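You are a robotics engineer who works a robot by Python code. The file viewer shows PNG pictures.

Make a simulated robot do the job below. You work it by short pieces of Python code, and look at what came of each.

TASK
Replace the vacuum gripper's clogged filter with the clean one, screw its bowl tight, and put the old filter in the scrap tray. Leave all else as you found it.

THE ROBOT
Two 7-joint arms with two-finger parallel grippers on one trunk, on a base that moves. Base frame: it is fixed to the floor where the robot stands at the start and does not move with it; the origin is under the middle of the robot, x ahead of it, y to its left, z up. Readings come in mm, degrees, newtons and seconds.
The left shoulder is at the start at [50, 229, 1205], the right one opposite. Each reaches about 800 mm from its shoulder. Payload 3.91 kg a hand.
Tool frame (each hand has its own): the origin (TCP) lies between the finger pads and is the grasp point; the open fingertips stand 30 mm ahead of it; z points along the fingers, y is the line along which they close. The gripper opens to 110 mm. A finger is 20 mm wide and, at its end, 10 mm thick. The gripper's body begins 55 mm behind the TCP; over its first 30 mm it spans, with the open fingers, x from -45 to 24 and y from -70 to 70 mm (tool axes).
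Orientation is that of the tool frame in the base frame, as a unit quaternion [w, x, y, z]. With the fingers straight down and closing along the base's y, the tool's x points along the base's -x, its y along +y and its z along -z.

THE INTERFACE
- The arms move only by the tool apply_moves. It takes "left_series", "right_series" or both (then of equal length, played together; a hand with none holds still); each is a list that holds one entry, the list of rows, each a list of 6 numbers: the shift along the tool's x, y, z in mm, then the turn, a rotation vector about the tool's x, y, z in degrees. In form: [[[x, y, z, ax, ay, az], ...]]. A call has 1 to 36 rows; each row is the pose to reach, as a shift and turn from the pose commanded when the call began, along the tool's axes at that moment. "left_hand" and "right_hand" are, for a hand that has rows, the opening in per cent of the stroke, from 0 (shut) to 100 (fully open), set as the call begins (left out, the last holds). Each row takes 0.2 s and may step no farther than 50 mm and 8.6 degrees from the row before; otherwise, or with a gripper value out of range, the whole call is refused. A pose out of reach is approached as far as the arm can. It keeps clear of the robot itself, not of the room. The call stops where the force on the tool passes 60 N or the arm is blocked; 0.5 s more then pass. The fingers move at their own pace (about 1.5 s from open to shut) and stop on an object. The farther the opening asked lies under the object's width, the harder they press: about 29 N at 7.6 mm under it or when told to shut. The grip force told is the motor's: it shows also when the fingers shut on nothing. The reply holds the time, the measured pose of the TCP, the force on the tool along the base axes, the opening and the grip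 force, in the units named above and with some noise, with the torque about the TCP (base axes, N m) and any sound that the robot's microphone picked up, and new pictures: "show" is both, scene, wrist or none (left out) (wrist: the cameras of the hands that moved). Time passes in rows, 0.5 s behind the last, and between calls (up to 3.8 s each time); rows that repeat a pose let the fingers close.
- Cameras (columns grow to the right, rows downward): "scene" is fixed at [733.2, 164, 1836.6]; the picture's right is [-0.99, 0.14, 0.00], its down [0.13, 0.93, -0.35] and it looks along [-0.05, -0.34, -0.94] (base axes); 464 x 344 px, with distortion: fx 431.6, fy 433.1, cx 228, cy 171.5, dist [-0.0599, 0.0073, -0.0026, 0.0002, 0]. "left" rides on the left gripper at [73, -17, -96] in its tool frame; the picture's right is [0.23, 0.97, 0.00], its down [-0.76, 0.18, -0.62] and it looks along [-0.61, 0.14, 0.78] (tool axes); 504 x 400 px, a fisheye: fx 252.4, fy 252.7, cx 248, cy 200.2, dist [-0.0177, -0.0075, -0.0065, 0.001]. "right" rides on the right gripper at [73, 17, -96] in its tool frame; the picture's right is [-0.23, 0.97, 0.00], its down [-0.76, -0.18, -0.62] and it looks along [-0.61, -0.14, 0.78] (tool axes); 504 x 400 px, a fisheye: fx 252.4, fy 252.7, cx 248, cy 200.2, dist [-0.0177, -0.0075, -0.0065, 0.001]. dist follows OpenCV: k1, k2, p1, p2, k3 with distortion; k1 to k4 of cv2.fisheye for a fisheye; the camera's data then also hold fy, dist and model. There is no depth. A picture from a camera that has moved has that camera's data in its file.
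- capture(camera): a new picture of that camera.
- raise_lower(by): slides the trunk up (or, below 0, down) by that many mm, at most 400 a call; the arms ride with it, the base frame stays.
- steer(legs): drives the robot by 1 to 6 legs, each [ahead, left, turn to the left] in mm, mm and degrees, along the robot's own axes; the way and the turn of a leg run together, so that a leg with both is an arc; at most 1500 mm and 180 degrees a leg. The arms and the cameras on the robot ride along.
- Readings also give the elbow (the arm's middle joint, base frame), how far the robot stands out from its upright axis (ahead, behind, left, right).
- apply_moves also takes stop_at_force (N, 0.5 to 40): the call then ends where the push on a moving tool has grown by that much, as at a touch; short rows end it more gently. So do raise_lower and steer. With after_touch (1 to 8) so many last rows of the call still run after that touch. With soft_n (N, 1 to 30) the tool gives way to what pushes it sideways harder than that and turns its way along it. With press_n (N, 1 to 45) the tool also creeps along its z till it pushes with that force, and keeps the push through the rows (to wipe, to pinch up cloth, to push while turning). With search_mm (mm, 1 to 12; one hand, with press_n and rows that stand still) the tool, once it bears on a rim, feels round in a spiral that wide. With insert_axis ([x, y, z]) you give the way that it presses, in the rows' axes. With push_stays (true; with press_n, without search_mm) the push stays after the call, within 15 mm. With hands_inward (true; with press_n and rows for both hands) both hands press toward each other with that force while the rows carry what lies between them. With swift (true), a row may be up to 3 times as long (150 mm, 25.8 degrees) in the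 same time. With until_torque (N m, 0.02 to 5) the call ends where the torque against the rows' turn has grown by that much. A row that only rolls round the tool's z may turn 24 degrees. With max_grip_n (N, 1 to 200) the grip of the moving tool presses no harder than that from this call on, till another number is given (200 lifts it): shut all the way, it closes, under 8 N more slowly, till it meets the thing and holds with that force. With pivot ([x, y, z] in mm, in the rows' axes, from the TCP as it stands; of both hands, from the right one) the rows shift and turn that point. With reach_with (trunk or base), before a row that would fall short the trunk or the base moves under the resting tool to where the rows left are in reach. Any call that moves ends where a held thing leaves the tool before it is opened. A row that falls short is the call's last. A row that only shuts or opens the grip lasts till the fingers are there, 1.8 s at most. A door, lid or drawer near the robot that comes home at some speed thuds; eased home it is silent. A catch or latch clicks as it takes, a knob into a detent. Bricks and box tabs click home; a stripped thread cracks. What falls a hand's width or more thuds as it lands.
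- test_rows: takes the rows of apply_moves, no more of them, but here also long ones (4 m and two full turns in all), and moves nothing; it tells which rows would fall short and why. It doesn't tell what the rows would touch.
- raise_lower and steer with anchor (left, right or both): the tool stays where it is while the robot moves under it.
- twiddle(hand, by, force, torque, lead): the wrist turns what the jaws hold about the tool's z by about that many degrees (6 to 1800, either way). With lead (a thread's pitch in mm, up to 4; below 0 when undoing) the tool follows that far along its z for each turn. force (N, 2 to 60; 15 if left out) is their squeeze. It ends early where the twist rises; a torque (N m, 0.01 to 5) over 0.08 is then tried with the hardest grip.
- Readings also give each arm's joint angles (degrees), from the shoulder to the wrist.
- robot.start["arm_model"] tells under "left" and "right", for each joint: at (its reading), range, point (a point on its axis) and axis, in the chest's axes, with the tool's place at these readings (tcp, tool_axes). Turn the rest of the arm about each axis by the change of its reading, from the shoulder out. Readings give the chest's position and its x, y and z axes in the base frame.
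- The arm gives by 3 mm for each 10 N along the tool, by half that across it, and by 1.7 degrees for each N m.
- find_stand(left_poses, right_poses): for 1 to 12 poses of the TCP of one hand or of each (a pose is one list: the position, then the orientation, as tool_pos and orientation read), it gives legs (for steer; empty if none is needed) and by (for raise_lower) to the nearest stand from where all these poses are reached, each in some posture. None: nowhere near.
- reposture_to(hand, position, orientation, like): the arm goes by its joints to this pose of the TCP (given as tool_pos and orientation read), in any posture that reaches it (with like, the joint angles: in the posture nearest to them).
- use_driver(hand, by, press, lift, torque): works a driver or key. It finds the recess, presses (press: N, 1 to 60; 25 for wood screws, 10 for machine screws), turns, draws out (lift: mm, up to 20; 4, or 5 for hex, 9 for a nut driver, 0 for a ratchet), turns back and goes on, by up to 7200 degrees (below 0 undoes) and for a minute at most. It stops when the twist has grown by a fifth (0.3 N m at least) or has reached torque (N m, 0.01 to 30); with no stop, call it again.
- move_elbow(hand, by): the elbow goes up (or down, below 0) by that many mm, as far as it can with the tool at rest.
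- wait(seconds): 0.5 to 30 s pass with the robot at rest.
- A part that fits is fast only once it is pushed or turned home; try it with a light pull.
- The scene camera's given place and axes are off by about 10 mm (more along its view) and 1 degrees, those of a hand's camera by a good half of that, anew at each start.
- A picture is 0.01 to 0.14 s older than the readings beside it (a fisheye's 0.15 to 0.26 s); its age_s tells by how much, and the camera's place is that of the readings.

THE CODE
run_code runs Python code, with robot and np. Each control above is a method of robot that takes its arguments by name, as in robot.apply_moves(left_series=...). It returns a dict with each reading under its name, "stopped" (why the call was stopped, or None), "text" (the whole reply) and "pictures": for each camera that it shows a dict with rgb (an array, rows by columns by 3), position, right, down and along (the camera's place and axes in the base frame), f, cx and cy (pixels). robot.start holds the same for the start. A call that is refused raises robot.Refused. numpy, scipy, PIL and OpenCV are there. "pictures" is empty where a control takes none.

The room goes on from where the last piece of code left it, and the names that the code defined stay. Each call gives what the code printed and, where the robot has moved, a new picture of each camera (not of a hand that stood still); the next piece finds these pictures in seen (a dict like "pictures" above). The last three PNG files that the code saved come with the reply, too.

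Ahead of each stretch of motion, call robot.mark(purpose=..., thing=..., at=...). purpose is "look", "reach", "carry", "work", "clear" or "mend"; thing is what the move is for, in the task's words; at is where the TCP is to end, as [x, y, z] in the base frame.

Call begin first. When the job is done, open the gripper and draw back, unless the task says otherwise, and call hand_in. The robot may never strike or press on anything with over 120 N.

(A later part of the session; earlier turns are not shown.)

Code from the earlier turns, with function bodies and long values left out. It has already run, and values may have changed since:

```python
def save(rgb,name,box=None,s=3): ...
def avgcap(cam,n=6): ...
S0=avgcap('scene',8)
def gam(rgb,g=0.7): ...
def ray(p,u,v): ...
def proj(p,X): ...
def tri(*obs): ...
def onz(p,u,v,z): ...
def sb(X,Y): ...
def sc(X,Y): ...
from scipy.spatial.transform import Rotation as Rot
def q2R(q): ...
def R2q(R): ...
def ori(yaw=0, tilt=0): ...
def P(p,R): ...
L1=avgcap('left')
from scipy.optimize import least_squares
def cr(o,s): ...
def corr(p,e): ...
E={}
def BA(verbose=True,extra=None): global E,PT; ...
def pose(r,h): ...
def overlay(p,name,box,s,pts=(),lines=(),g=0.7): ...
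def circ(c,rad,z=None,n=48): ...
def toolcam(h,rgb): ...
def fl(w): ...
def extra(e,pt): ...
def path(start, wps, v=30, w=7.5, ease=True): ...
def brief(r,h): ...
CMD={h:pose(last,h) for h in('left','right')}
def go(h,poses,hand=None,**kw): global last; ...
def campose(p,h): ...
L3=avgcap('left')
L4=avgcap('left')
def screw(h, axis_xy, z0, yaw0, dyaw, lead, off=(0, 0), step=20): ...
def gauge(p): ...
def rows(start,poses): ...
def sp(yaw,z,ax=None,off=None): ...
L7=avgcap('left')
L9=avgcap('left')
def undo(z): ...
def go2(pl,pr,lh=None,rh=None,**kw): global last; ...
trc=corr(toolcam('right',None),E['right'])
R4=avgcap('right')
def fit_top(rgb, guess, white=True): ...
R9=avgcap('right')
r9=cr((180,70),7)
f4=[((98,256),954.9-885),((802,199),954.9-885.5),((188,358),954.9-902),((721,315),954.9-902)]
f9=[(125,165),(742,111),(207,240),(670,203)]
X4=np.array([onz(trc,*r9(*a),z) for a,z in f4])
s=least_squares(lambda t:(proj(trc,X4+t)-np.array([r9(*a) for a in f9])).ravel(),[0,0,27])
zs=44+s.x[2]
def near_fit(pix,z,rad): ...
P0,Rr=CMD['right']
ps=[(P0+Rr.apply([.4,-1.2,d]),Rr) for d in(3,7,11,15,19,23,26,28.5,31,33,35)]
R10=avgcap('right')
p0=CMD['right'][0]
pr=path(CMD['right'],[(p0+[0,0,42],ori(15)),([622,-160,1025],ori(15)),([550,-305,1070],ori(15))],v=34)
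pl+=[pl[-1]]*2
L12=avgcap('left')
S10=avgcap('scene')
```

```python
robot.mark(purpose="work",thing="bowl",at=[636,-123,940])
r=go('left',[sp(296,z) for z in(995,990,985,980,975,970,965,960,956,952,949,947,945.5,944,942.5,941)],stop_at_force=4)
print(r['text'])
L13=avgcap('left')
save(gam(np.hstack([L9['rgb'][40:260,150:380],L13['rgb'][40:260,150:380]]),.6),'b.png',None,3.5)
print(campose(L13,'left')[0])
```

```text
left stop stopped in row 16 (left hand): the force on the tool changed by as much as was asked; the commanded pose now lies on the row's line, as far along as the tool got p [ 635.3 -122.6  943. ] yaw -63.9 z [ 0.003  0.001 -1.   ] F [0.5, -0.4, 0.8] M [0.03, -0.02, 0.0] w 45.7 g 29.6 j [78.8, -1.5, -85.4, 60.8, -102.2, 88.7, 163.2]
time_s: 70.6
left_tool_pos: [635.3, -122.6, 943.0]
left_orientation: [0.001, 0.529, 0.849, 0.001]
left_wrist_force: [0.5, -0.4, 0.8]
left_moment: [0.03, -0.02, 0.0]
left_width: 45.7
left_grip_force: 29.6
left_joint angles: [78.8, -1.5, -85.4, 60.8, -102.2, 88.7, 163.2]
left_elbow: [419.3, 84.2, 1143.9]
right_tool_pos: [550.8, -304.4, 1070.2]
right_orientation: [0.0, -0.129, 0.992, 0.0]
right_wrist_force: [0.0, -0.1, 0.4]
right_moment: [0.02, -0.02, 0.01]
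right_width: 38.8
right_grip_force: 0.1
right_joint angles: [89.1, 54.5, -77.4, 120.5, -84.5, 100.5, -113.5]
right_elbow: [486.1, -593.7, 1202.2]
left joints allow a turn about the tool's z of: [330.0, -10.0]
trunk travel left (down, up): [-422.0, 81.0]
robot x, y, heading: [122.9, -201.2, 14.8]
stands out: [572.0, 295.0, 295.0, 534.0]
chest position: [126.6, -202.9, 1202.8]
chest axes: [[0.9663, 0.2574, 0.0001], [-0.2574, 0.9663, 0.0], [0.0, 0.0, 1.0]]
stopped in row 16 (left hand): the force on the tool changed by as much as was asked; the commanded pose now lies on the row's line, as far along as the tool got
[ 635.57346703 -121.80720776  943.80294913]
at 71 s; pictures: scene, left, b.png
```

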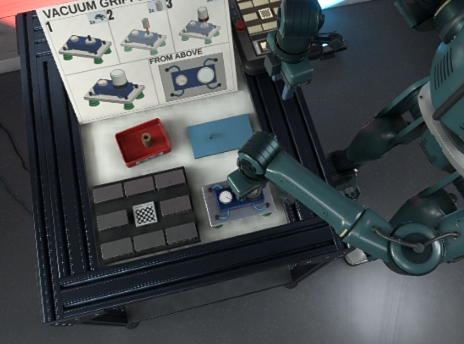

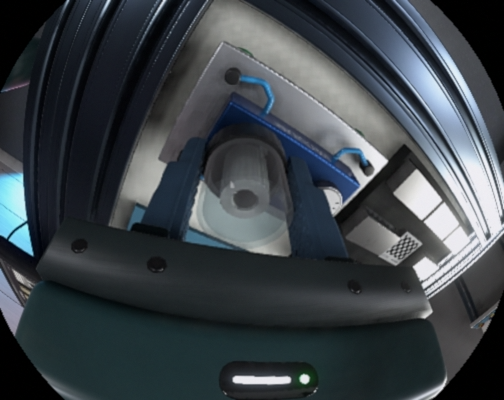

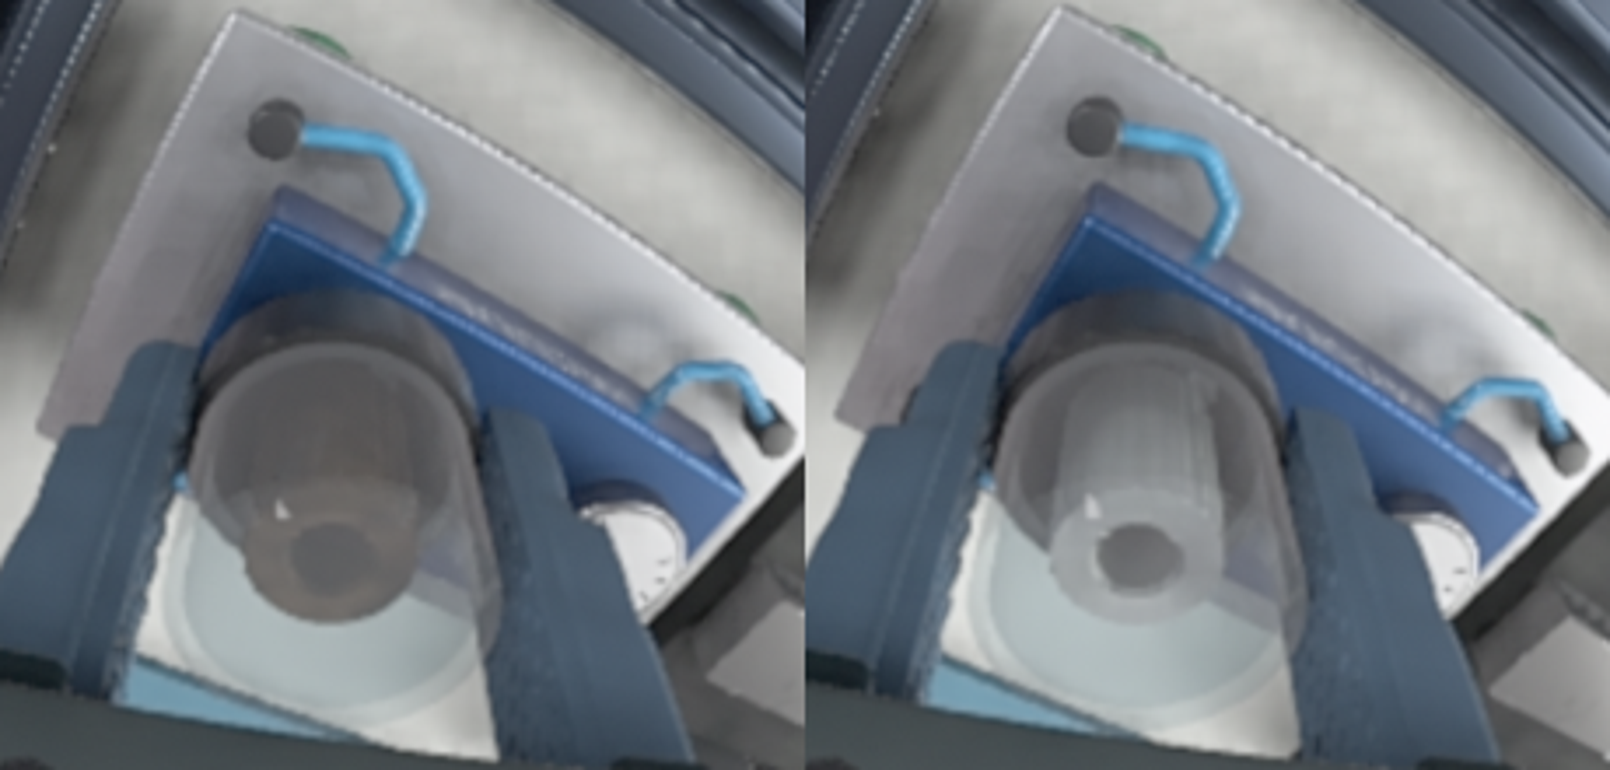

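```python
CMD['left']=sp(296,943.8)
def stroke(z,y0=296,y1=-28,pre=1.4,tq=0.2):
    n=int(np.ceil((y0-y1-20)/20))
    ys=[y0-10]+list(np.linspace(y0-10,y1+10,n+1))[1:]+[y1,y1]
    r=go('left',[sp(y,z-min(1,(y0-y)/30)*pre-1.5*(y0-y)/360) for y in ys],until_torque=tq);print(CMD['left'][0]);return r
r=stroke(943.8)
L14=avgcap('left');S11=avgcap('scene');print(gauge(S11),campose(L14,'left')[0])
save(gam(np.hstack([L7['rgb'][90:260,170:330],L14['rgb'][90:260,170:330]]),.6),'b.png',None,4)
```

```text
left stop None p [ 635.7 -123.5  942. ] yaw -27.9 z [ 0.  0. -1.] F [0.0, 0.0, 2.5] M [0.01, 0.02, 0.04] w 45.7 g 28.8 j [84.1, -1.6, -94.8, 60.6, -93.0, 83.1, -160.1]
[ 636.1  -123.    941.05]
(np.float64(225.08864990873303), np.float64(196.45288205669553)) [ 633.73649969 -122.23033814  943.66136525]
at 75 s; pictures: scene, left, b.png
```

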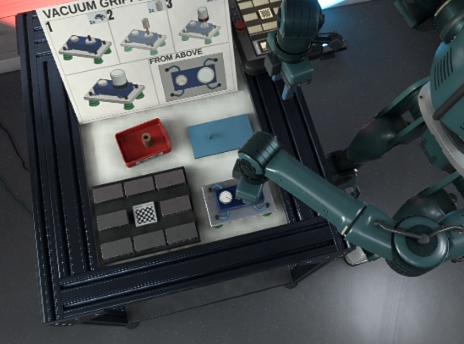

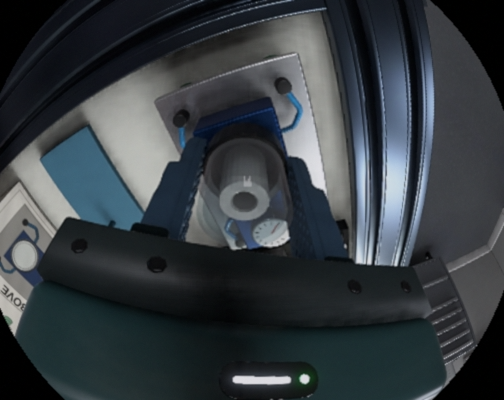

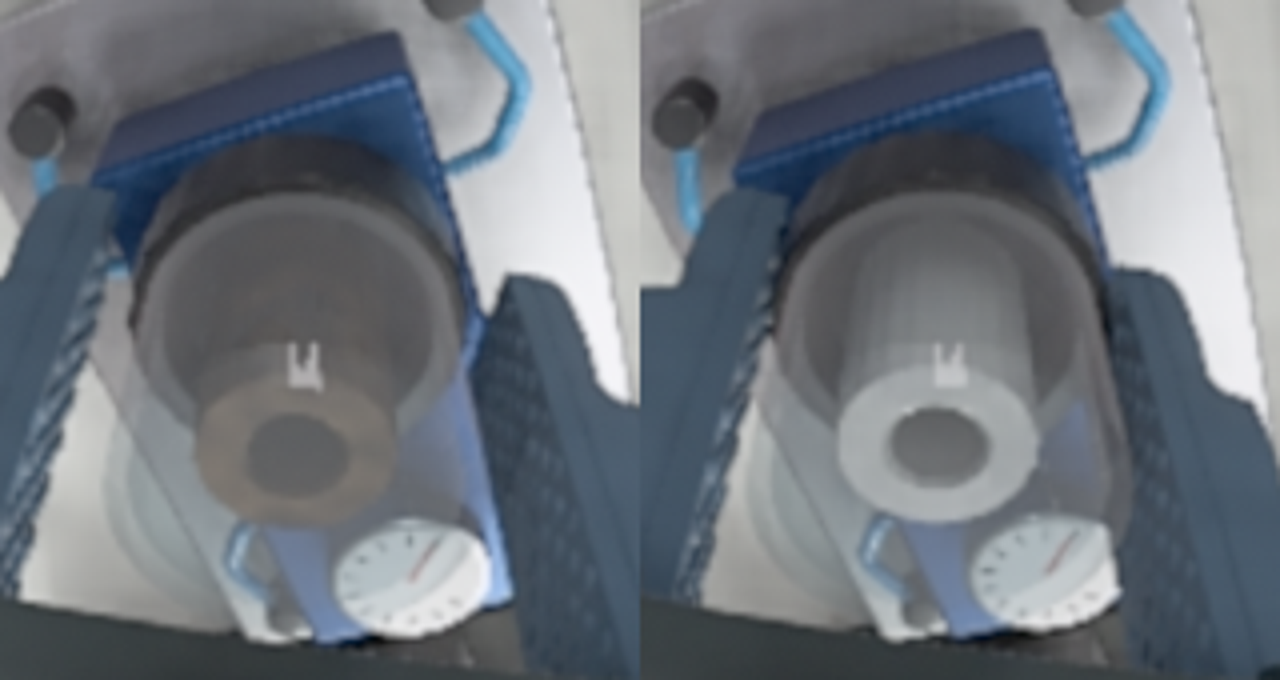

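```python
def rewind(z,y1=296,y0=-28):
    n=int(np.ceil((y1-y0-24)/22))
    ys=[y0]+list(np.linspace(y0+12,y1-12,n+1))+[y1]
    go('left',[sp(y,z) for y in ys],hand=50)
    return go('left',[CMD['left']],hand=0)
rewind(942.5)
r=stroke(942.5,pre=1.2)
L15=avgcap('left');S11=avgcap('scene');print(gauge(S11),campose(L15,'left')[0])
save(gam(np.hstack([L7['rgb'][90:260,170:330],L15['rgb'][90:260,170:330]]),.6),'b.png',None,4)
```

```text
left stop None p [ 635.9 -123.4  941.6] yaw -63.8 z [ 0.002  0.003 -1.   ] F [0.7, -0.3, -0.6] M [-0.01, -0.01, -0.01] w 55.0 g 0.0 j [78.3, -1.7, -85.5, 60.4, -102.7, 88.4, 163.2]
left stop None p [ 635.8 -123.6  941.7] yaw -63.8 z [ 0.001  0.002 -1.   ] F [-0.8, 0.4, -0.8] M [-0.02, -0.02, -0.01] w 45.8 g 29.1 j [78.3, -1.8, -85.5, 60.3, -102.7, 88.4, 163.1]
left stop None p [ 635.1 -121.7  941.3] yaw -27.8 z [ 0.002 -0.    -1.   ] F [0.5, 0.8, 3.0] M [0.02, 0.06, 0.04] w 45.8 g 29.3 j [83.7, -1.9, -95.1, 60.1, -93.1, 82.7, -160.4]
[ 636.1  -123.    939.95]
(np.float64(225.08824508085803), np.float64(196.4318196943144)) [ 634.93770874 -122.28175408  941.38163444]
at 83 s; pictures: scene, b.png
```

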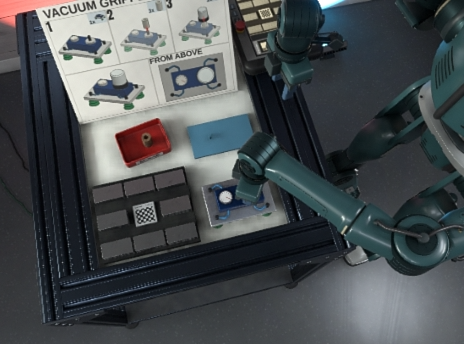

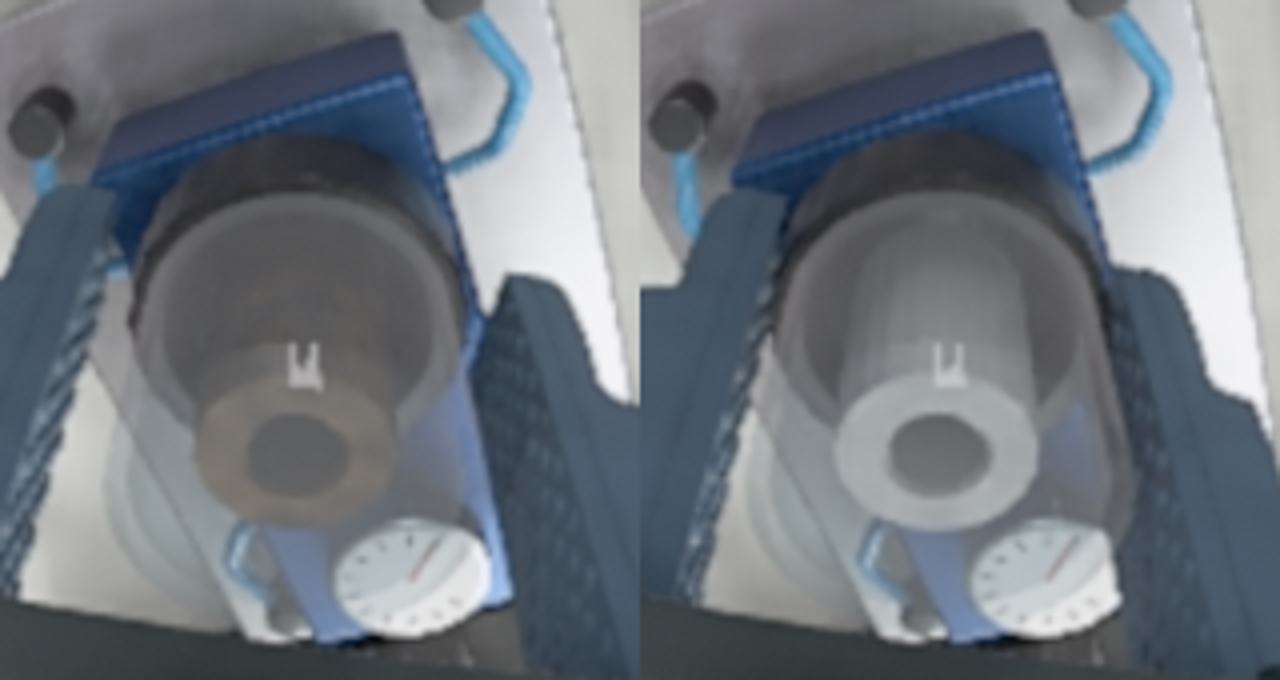

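```python
rewind(941.2)
ys=[286]+list(np.linspace(266,66,11))+[54,45]+list(np.arange(38,-29,-6.0))
z=941.2
r=go('left',[sp(y,z-min(1,(296-y)/30)*1.2-min(1,max(0,(200-y)/120))*2.5-1.5*(296-y)/360) for y in ys],until_torque=0.25)
print(r['text'])
L16=avgcap('left');S12=avgcap('scene');print(gauge(S12),campose(L16,'left')[0],CMD['left'][0])
```

```text
left stop None p [ 636.5 -122.3  941.1] yaw -63.9 z [ 0.006 -0.001 -1.   ] F [0.5, 1.3, -0.5] M [0.02, -0.03, -0.01] w 54.6 g 0.0 j [78.4, -1.6, -85.8, 60.6, -102.5, 88.0, 163.1]
left stop None p [ 636.2 -122.5  941. ] yaw -63.9 z [ 0.004 -0.    -1.   ] F [0.7, 0.6, 0.4] M [-0.03, 0.03, -0.01] w 45.8 g 29.2 j [78.4, -1.6, -85.8, 60.6, -102.4, 88.0, 163.2]
left stop None p [ 635.9 -124.3  938.4] yaw -27.9 z [ 0.002 -0.    -1.   ] F [-0.1, 0.6, 7.1] M [0.0, 0.07, 0.03] w 45.8 g 28.5 j [83.7, -1.9, -95.4, 60.1, -93.0, 82.4, -160.4]
time_s: 93.7
left_tool_pos: [635.9, -124.3, 938.4]
left_orientation: [0.001, 0.241, 0.97, 0.0]
left_wrist_force: [-0.1, 0.6, 7.1]
left_moment: [0.0, 0.07, 0.03]
left_width: 45.8
left_grip_force: 28.5
left_joint angles: [83.7, -1.9, -95.4, 60.1, -93.0, 82.4, -160.4]
left_elbow: [424.1, 80.9, 1171.4]
right_tool_pos: [548.8, -305.1, 1070.6]
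right_orientation: [0.001, -0.129, 0.992, 0.0]
right_wrist_force: [-0.2, 0.2, -0.5]
right_moment: [-0.02, 0.01, 0.01]
right_width: 38.8
right_grip_force: 0.0
right_joint angles: [88.7, 54.6, -77.7, 120.6, -84.9, 100.2, -113.5]
right_elbow: [486.3, -594.2, 1203.3]
left joints allow a turn about the tool's z of: [10.0, -330.0]
trunk travel left (down, up): [-422.0, 81.0]
robot x, y, heading: [122.9, -201.1, 14.8]
stands out: [568.0, 295.0, 295.0, 533.0]
chest position: [126.3, -201.7, 1206.5]
chest axes: [[0.9663, 0.2575, 0.0007], [-0.2575, 0.9663, -0.0002], [-0.0008, 0.0, 1.0]]
(np.float64(225.08133004816764), np.float64(196.4296464007458)) [ 635.58293492 -121.92338007  940.22779101] [ 636.1  -123.    936.15]
at 94 s; pictures: scene
```

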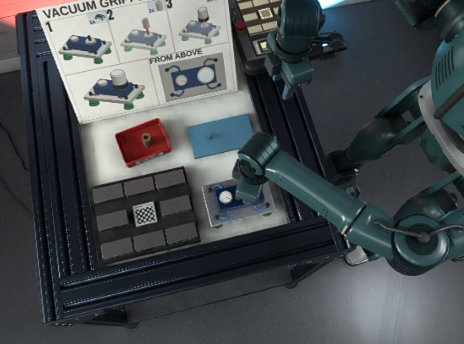

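```python
tlc=corr(toolcam('left',None),E['left'])
save(gam(np.hstack([x['rgb'][110:260,185:305] for x in(L4,L15,L16)]),.6),'a.png',None,4)
from scipy.ndimage import map_coordinates
from scipy.optimize import minimize
def edge_profile(rgb,u0,u1,v0,v1):
    g=np.asarray(rgb,float).mean(2)[v0:v1,u0:u1].mean(1);return g
import matplotlib;matplotlib.use('Agg');import matplotlib.pyplot as plt
plt.figure(figsize=(14,7))
for n,x in(('L3',L3),('L4',L4),('L7',L7),('L14',L14),('L15',L15),('L16',L16)):
    plt.plot(np.arange(105,255),edge_profile(x['rgb'],241,247,105,255),label=n)
plt.legend();plt.grid();plt.savefig('b.png')
```

```text
Traceback (most recent call last):
  File "code52", line 8, in <module>
    import matplotlib;matplotlib.use('Agg');import matplotlib.pyplot as plt
    ^^^^^^^^^^^^^^^^^
ModuleNotFoundError: No module named 'matplotlib'
at 94 s; pictures: a.png
```

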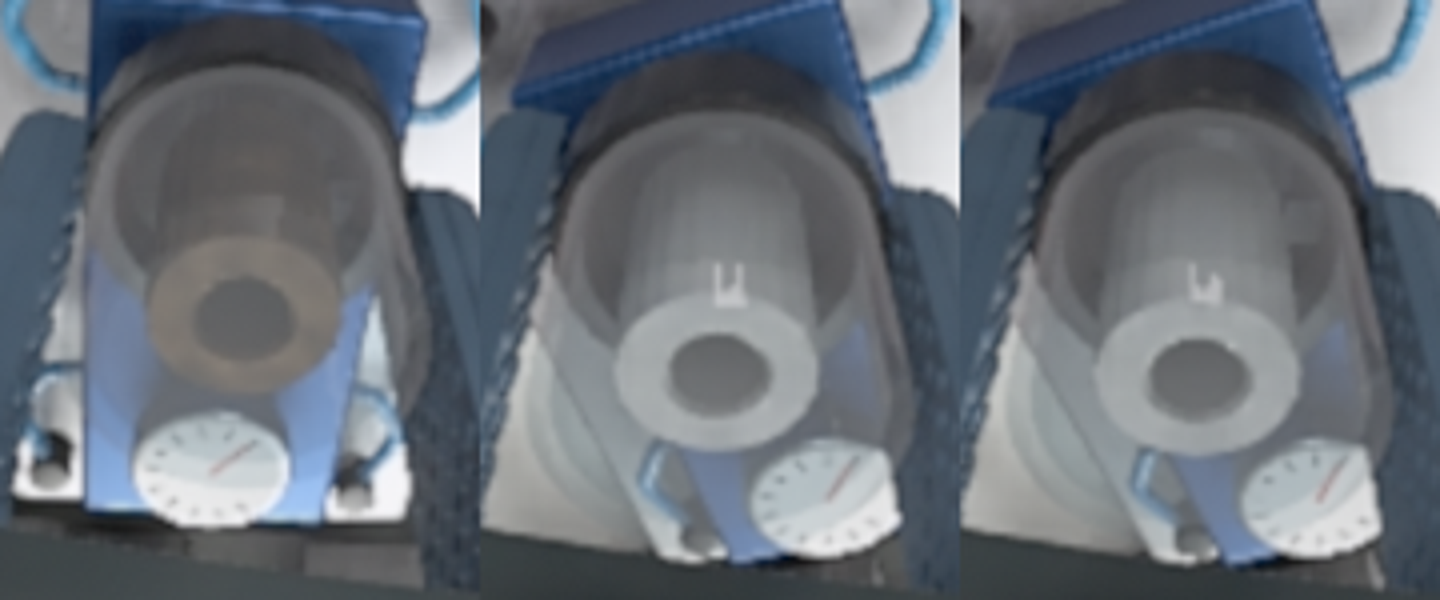

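```python
rewind(939.9,y1=176)
ys=list(np.arange(172,-29,-6.0))
z=939.9
r=go('left',[sp(y,z-min(1,(176-y)/16)*4-1.5*(176-y)/360) for y in ys],until_torque=0.2)
print(r['text'])
L17=avgcap('left');S12=avgcap('scene');print(gauge(S12),campose(L17,'left')[0],CMD['left'][0])
```

```text
left stop None p [ 636.1 -124.4  938.8] yaw 176.2 z [ 0.002 -0.    -1.   ] F [-0.6, -0.3, 0.2] M [0.01, -0.02, 0.0] w 54.9 g 0.1 j [81.8, -1.5, -91.2, 60.6, -96.8, 85.0, 43.8]
left stop None p [ 636.2 -124.3  938.7] yaw 176.0 z [ 0.002 -0.002 -1.   ] F [0.4, -0.3, -0.8] M [0.01, 0.01, 0.01] w 45.7 g 28.9 j [81.8, -1.5, -91.2, 60.6, -96.7, 85.0, 43.5]
left stop stopped in row 20 (left hand): the torque grew by the amount asked; the commanded pose is now the measured one p [ 635.8 -124.5  938.2] yaw 61.8 z [-0.001 -0.003 -1.   ] F [-3.6, 1.4, 1.0] M [-0.01, 0.01, -0.19] w 45.7 g 28.6 j [83.3, -1.7, -93.8, 60.2, -93.8, 83.5, -70.7]
time_s: 102.3
left_tool_pos: [635.8, -124.5, 938.2]
left_orientation: [-0.001, -0.514, 0.858, -0.001]
left_wrist_force: [-3.6, 1.4, 1.0]
left_moment: [-0.01, 0.01, -0.19]
left_width: 45.7
left_grip_force: 28.6
left_joint angles: [83.3, -1.7, -93.8, 60.2, -93.8, 83.5, -70.7]
left_elbow: [420.8, 82.5, 1164.6]
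right_tool_pos: [549.6, -305.4, 1069.9]
right_orientation: [0.0, -0.129, 0.992, 0.0]
right_wrist_force: [0.4, -0.3, -0.5]
right_moment: [0.0, 0.02, -0.01]
right_width: 38.8
right_grip_force: 0.0
right_joint angles: [89.1, 54.5, -77.4, 120.5, -84.4, 100.6, -113.5]
right_elbow: [485.5, -594.8, 1204.0]
left joints allow a turn about the tool's z of: [100.0, -240.0]
trunk travel left (down, up): [-422.0, 81.0]
robot x, y, heading: [122.9, -201.1, 14.8]
stands out: [570.0, 295.0, 295.0, 533.0]
chest position: [125.5, -201.0, 1202.5]
chest axes: [[0.9663, 0.2574, 0.0005], [-0.2574, 0.9663, -0.0002], [-0.0005, 0.0, 1.0]]
stopped in row 20 (left hand): the torque grew by the amount asked; the commanded pose is now the measured one
(np.float64(225.0001122611644), np.float64(196.50259323289703)) [ 634.62350802 -122.06136707  940.48419695] [ 635.8 -124.5  938.2]
at 102 s; pictures: scene, left
```

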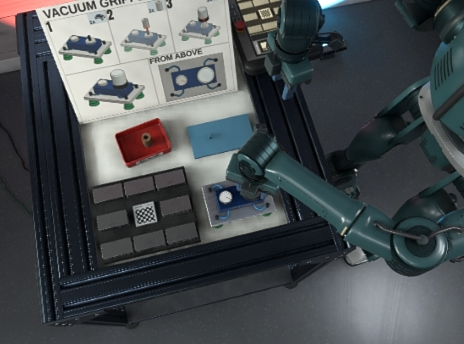

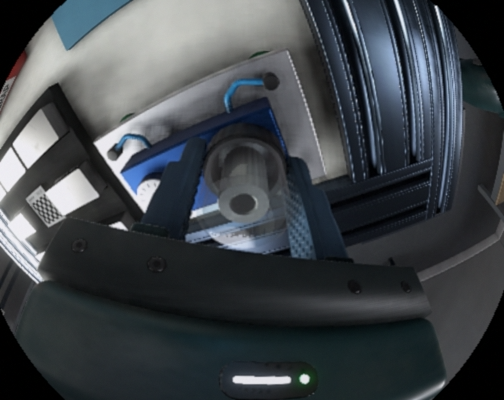

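```python
P0,Rr=CMD['left']
ps=[(P0+np.array([-.8,.6,-4.2])*min(1,(i+1)/3),Rot.from_euler('z',-max(0,i-1)*1.2,degrees=True)*Rr) for i in range(26)]
r=go('left',ps,until_torque=0.55)
print(r['text'])
S13=avgcap('scene');print(gauge(S13))
```

```text
left stop stopped in row 23 (left hand): the torque grew by the amount asked; the commanded pose is now the measured one p [ 635.9 -123.3  937.4] yaw 40.6 z [-0.005 -0.004 -1.   ] F [-3.0, 0.5, -0.5] M [-0.05, -0.01, -0.06] w 44.8 g 25.7 j [83.3, -1.8, -94.2, 59.8, -93.4, 83.2, -92.2]
time_s: 107.6
left_tool_pos: [635.9, -123.3, 937.4]
left_orientation: [-0.003, -0.347, 0.938, -0.001]
left_wrist_force: [-3.0, 0.5, -0.5]
left_moment: [-0.05, -0.01, -0.06]
left_width: 44.8
left_grip_force: 25.7
left_joint angles: [83.3, -1.8, -94.2, 59.8, -93.4, 83.2, -92.2]
left_elbow: [420.8, 82.5, 1164.6]
right_tool_pos: [549.7, -305.4, 1069.8]
right_orientation: [0.0, -0.129, 0.992, 0.0]
right_wrist_force: [-0.1, 0.3, 0.0]
right_moment: [0.0, -0.01, -0.02]
right_width: 38.8
right_grip_force: 0.0
right_joint angles: [89.1, 54.5, -77.4, 120.5, -84.4, 100.6, -113.5]
right_elbow: [485.5, -594.8, 1204.0]
left joints allow a turn about the tool's z of: [80.0, -260.0]
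trunk travel left (down, up): [-422.0, 81.0]
robot x, y, heading: [122.9, -201.1, 14.8]
stands out: [561.0, 295.0, 295.0, 533.0]
chest position: [125.7, -201.0, 1202.5]
chest axes: [[0.9663, 0.2574, 0.0003], [-0.2574, 0.9663, -0.0001], [-0.0003, 0.0, 1.0]]
stopped in row 23 (left hand): the torque grew by the amount asked; the commanded pose is now the measured one
(np.float64(224.9971280742142), np.float64(196.5134137168646))
at 108 s; pictures: scene, left
```

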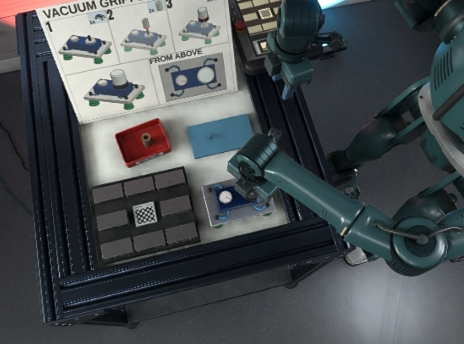

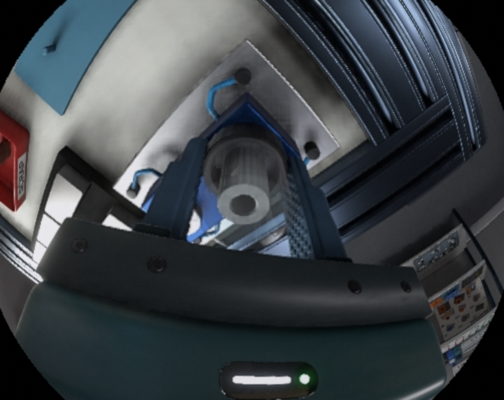

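```python
L18=avgcap('left',12)
def enh(x):
    a=x['rgb'][112:175,195:295].mean(2);return np.clip((a-8)/(70-8),0,1)*255
save(np.vstack([enh(x) for x in(L16,L17,L18)]),'a.png',None,7)
print(L18['age_s'])
```

```text
0.184
at 108 s; pictures: a.png
```

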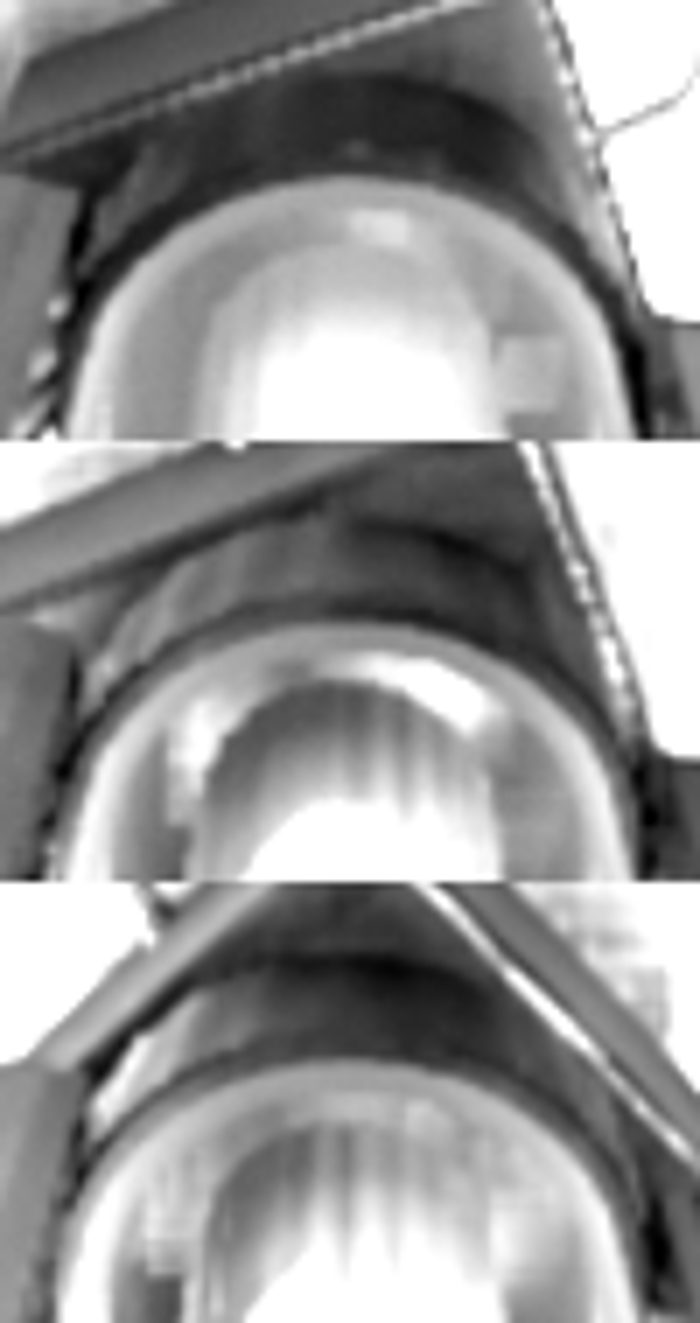

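```python
P0,Rr=CMD['left']
ps=[(P0+np.array([-.6,.4,-5])*min(1,(i+1)/3),Rot.from_euler('z',-max(0,i-1)*1.0,degrees=True)*Rr) for i in range(14)]
r=go('left',ps,until_torque=0.7)
print(r['text'])
S14=avgcap('scene');print(gauge(S14))
```

```text
left stop stopped in row 6 (left hand): the torque grew by the amount asked; the commanded pose is now the measured one p [ 636.  -123.3  937.3] yaw 39.3 z [-0.004 -0.006 -1.   ] F [-2.6, 0.2, -0.7] M [0.02, 0.0, 0.04] w 44.8 g 25.5 j [83.3, -1.8, -94.2, 59.8, -93.4, 83.1, -93.7]
time_s: 109.3
left_tool_pos: [636.0, -123.3, 937.3]
left_orientation: [-0.003, -0.336, 0.942, -0.002]
left_wrist_force: [-2.6, 0.2, -0.7]
left_moment: [0.02, 0.0, 0.04]
left_width: 44.8
left_grip_force: 25.5
left_joint angles: [83.3, -1.8, -94.2, 59.8, -93.4, 83.1, -93.7]
left_elbow: [420.8, 82.5, 1164.6]
right_tool_pos: [549.7, -305.4, 1069.9]
right_orientation: [0.0, -0.129, 0.992, 0.0]
right_wrist_force: [0.2, 0.6, -0.6]
right_moment: [-0.01, 0.0, 0.0]
right_width: 38.8
right_grip_force: 0.1
right_joint angles: [89.1, 54.5, -77.4, 120.5, -84.4, 100.6, -113.5]
right_elbow: [485.5, -594.8, 1204.0]
left joints allow a turn about the tool's z of: [70.0, -270.0]
trunk travel left (down, up): [-422.0, 81.0]
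robot x, y, heading: [122.9, -201.1, 14.8]
stands out: [561.0, 295.0, 295.0, 533.0]
chest position: [125.6, -201.0, 1202.5]
chest axes: [[0.9663, 0.2574, 0.0004], [-0.2574, 0.9663, -0.0001], [-0.0004, 0.0, 1.0]]
stopped in row 6 (left hand): the torque grew by the amount asked; the commanded pose is now the measured one
(np.float64(224.97392784206943), np.float64(196.51760835035174))
at 109 s; pictures: scene
```

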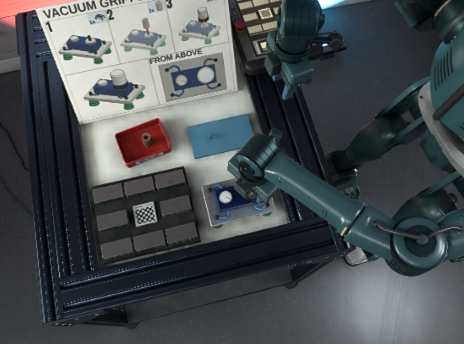

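```python
robot.mark(purpose="clear",thing="bowl",at=[545,40,1070])
r=go('left',[CMD['left']],hand=56)
P0,Rr=CMD['left']
pl=path(CMD['left'],[(P0+[0,0,62],Rr),([615,-85,1035],ori(32)),([545,40,1070],ori(15))],v=33)
r=go2(pl+[pl[-1]],[CMD['right']],lh=100,rh=100)
S15=avgcap('scene',8);L19=avgcap('left');R11=avgcap('right')
save(gam(np.hstack([S0['rgb'][100:240,100:290],S15['rgb'][100:240,100:290]])),'a.png',None,4)
save(gam(np.hstack([L1['rgb'][40:220,0:160],L19['rgb'][40:220,0:160]])),'b.png',None,5)
save(gam(R11['rgb']),'c.png',(190,105,430,265),5)
```

```text
left stop None p [ 637.6 -122.7  937.9] yaw 39.3 z [-0.004 -0.006 -1.   ] F [0.1, 0.2, 0.0] M [0.0, -0.03, -0.02] w 61.6 g 0.0 j [83.3, -1.9, -94.2, 59.5, -93.4, 83.1, -93.9]
left stop None p [ 545.5   40.  1070.5] yaw 14.9 z [-0.001 -0.006 -1.   ] F [0.3, 0.4, 1.0] M [-0.02, 0.0, -0.02] w 109.5 g 0.1 j [94.7, 33.8, -85.8, 97.2, -85.0, 96.2, -116.1]
right stop None p [ 550.2 -305.7 1069.7] yaw 14.8 z [ 0.  0. -1.] F [-0.1, -0.2, -1.2] M [0.02, -0.01, 0.03] w 109.9 g 0.1 j [89.1, 54.6, -77.4, 120.5, -84.4, 100.5, -113.6]
at 112 s; pictures: scene, right, left, a.png, b.png, c.png
```

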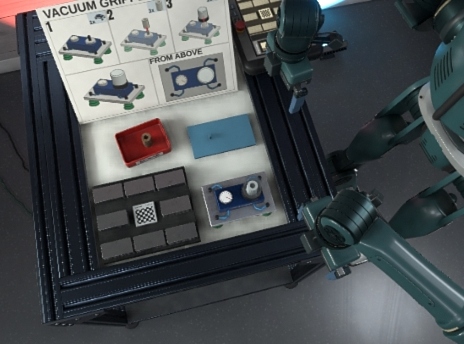

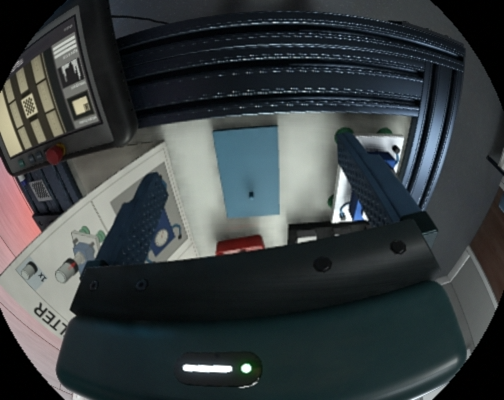

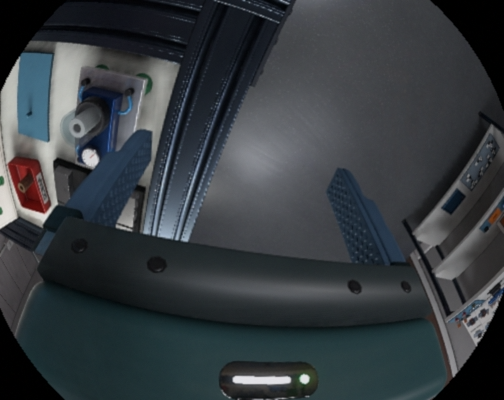

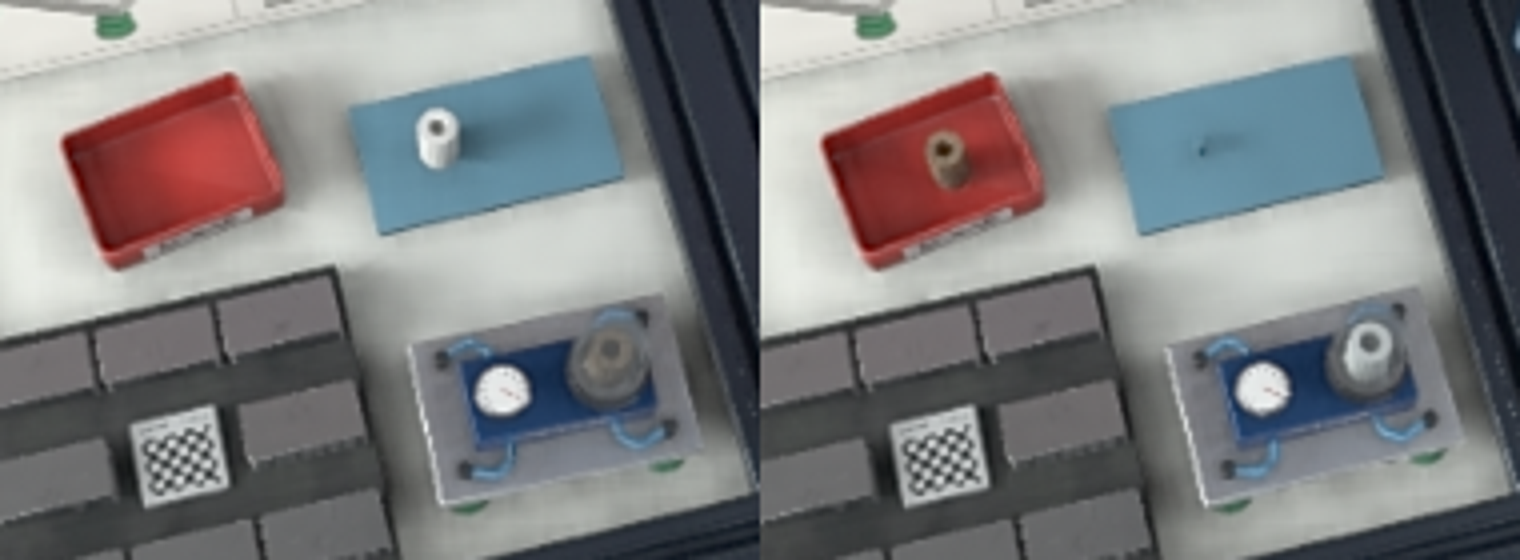

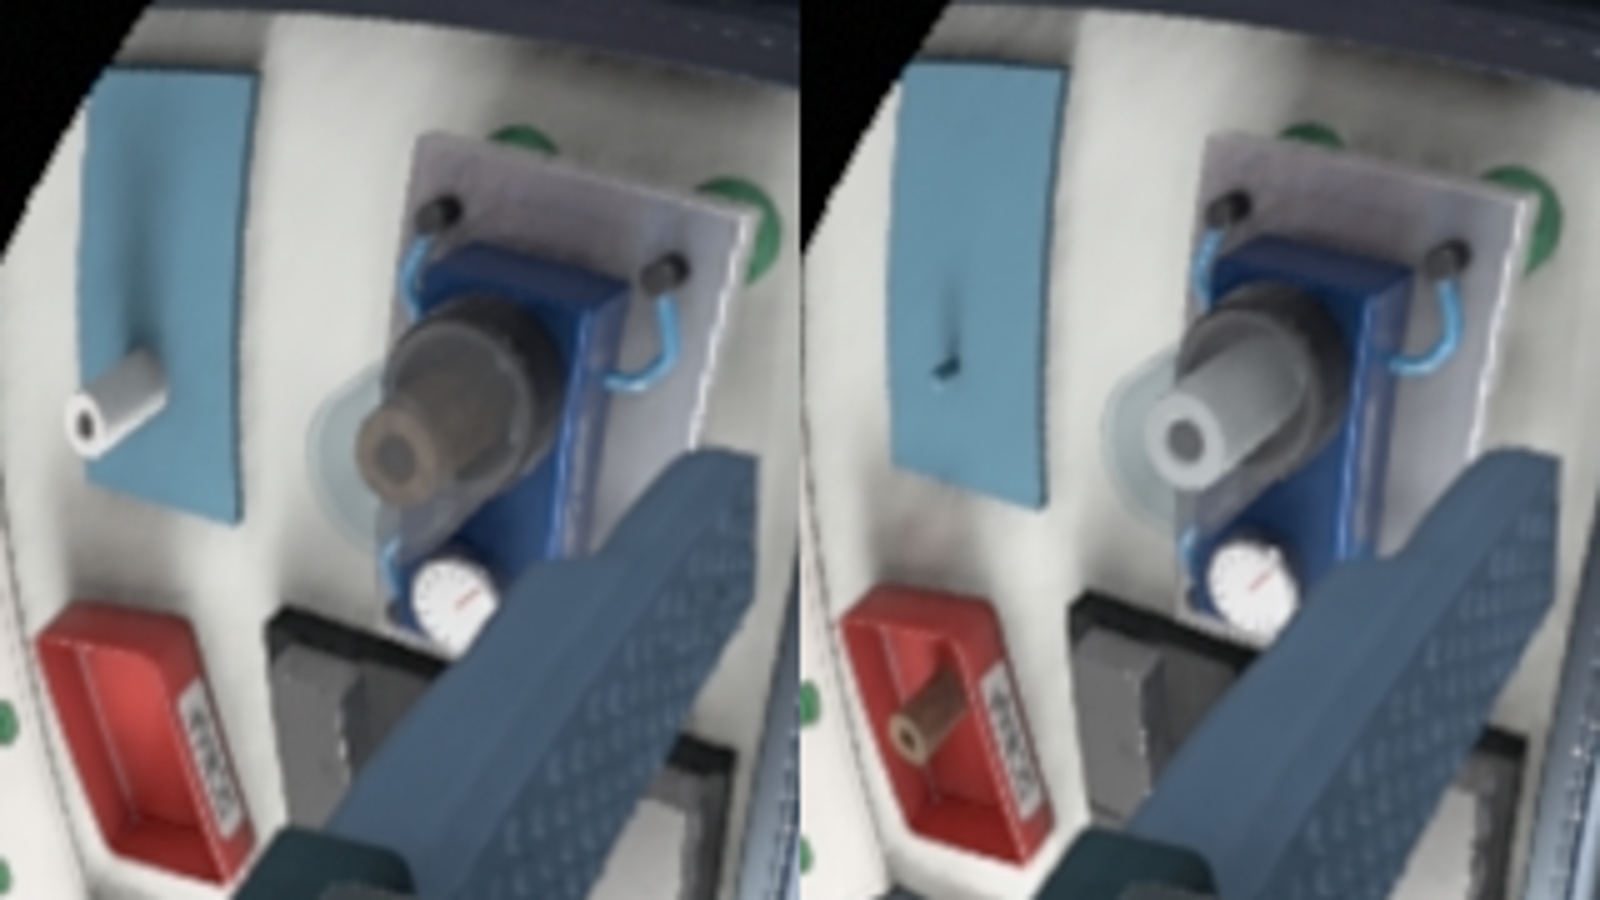

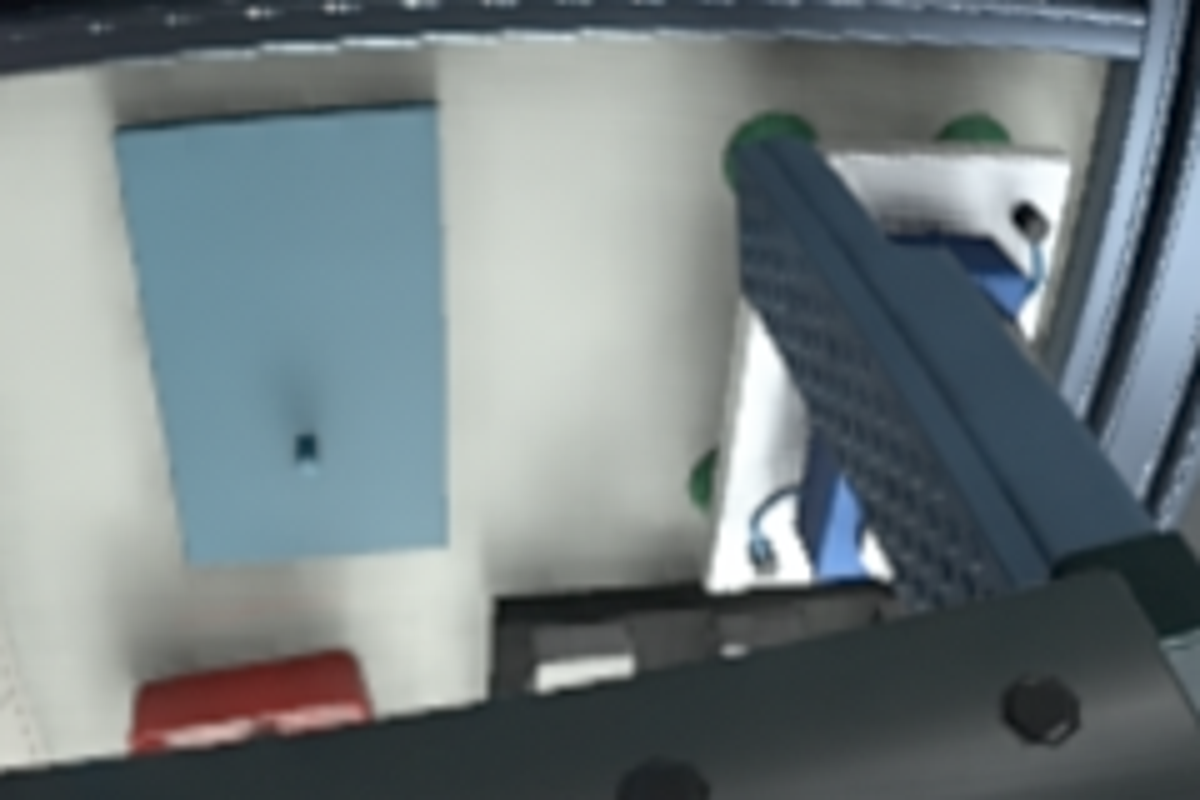

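Request:
hand_in()

```text
Handed in.
```

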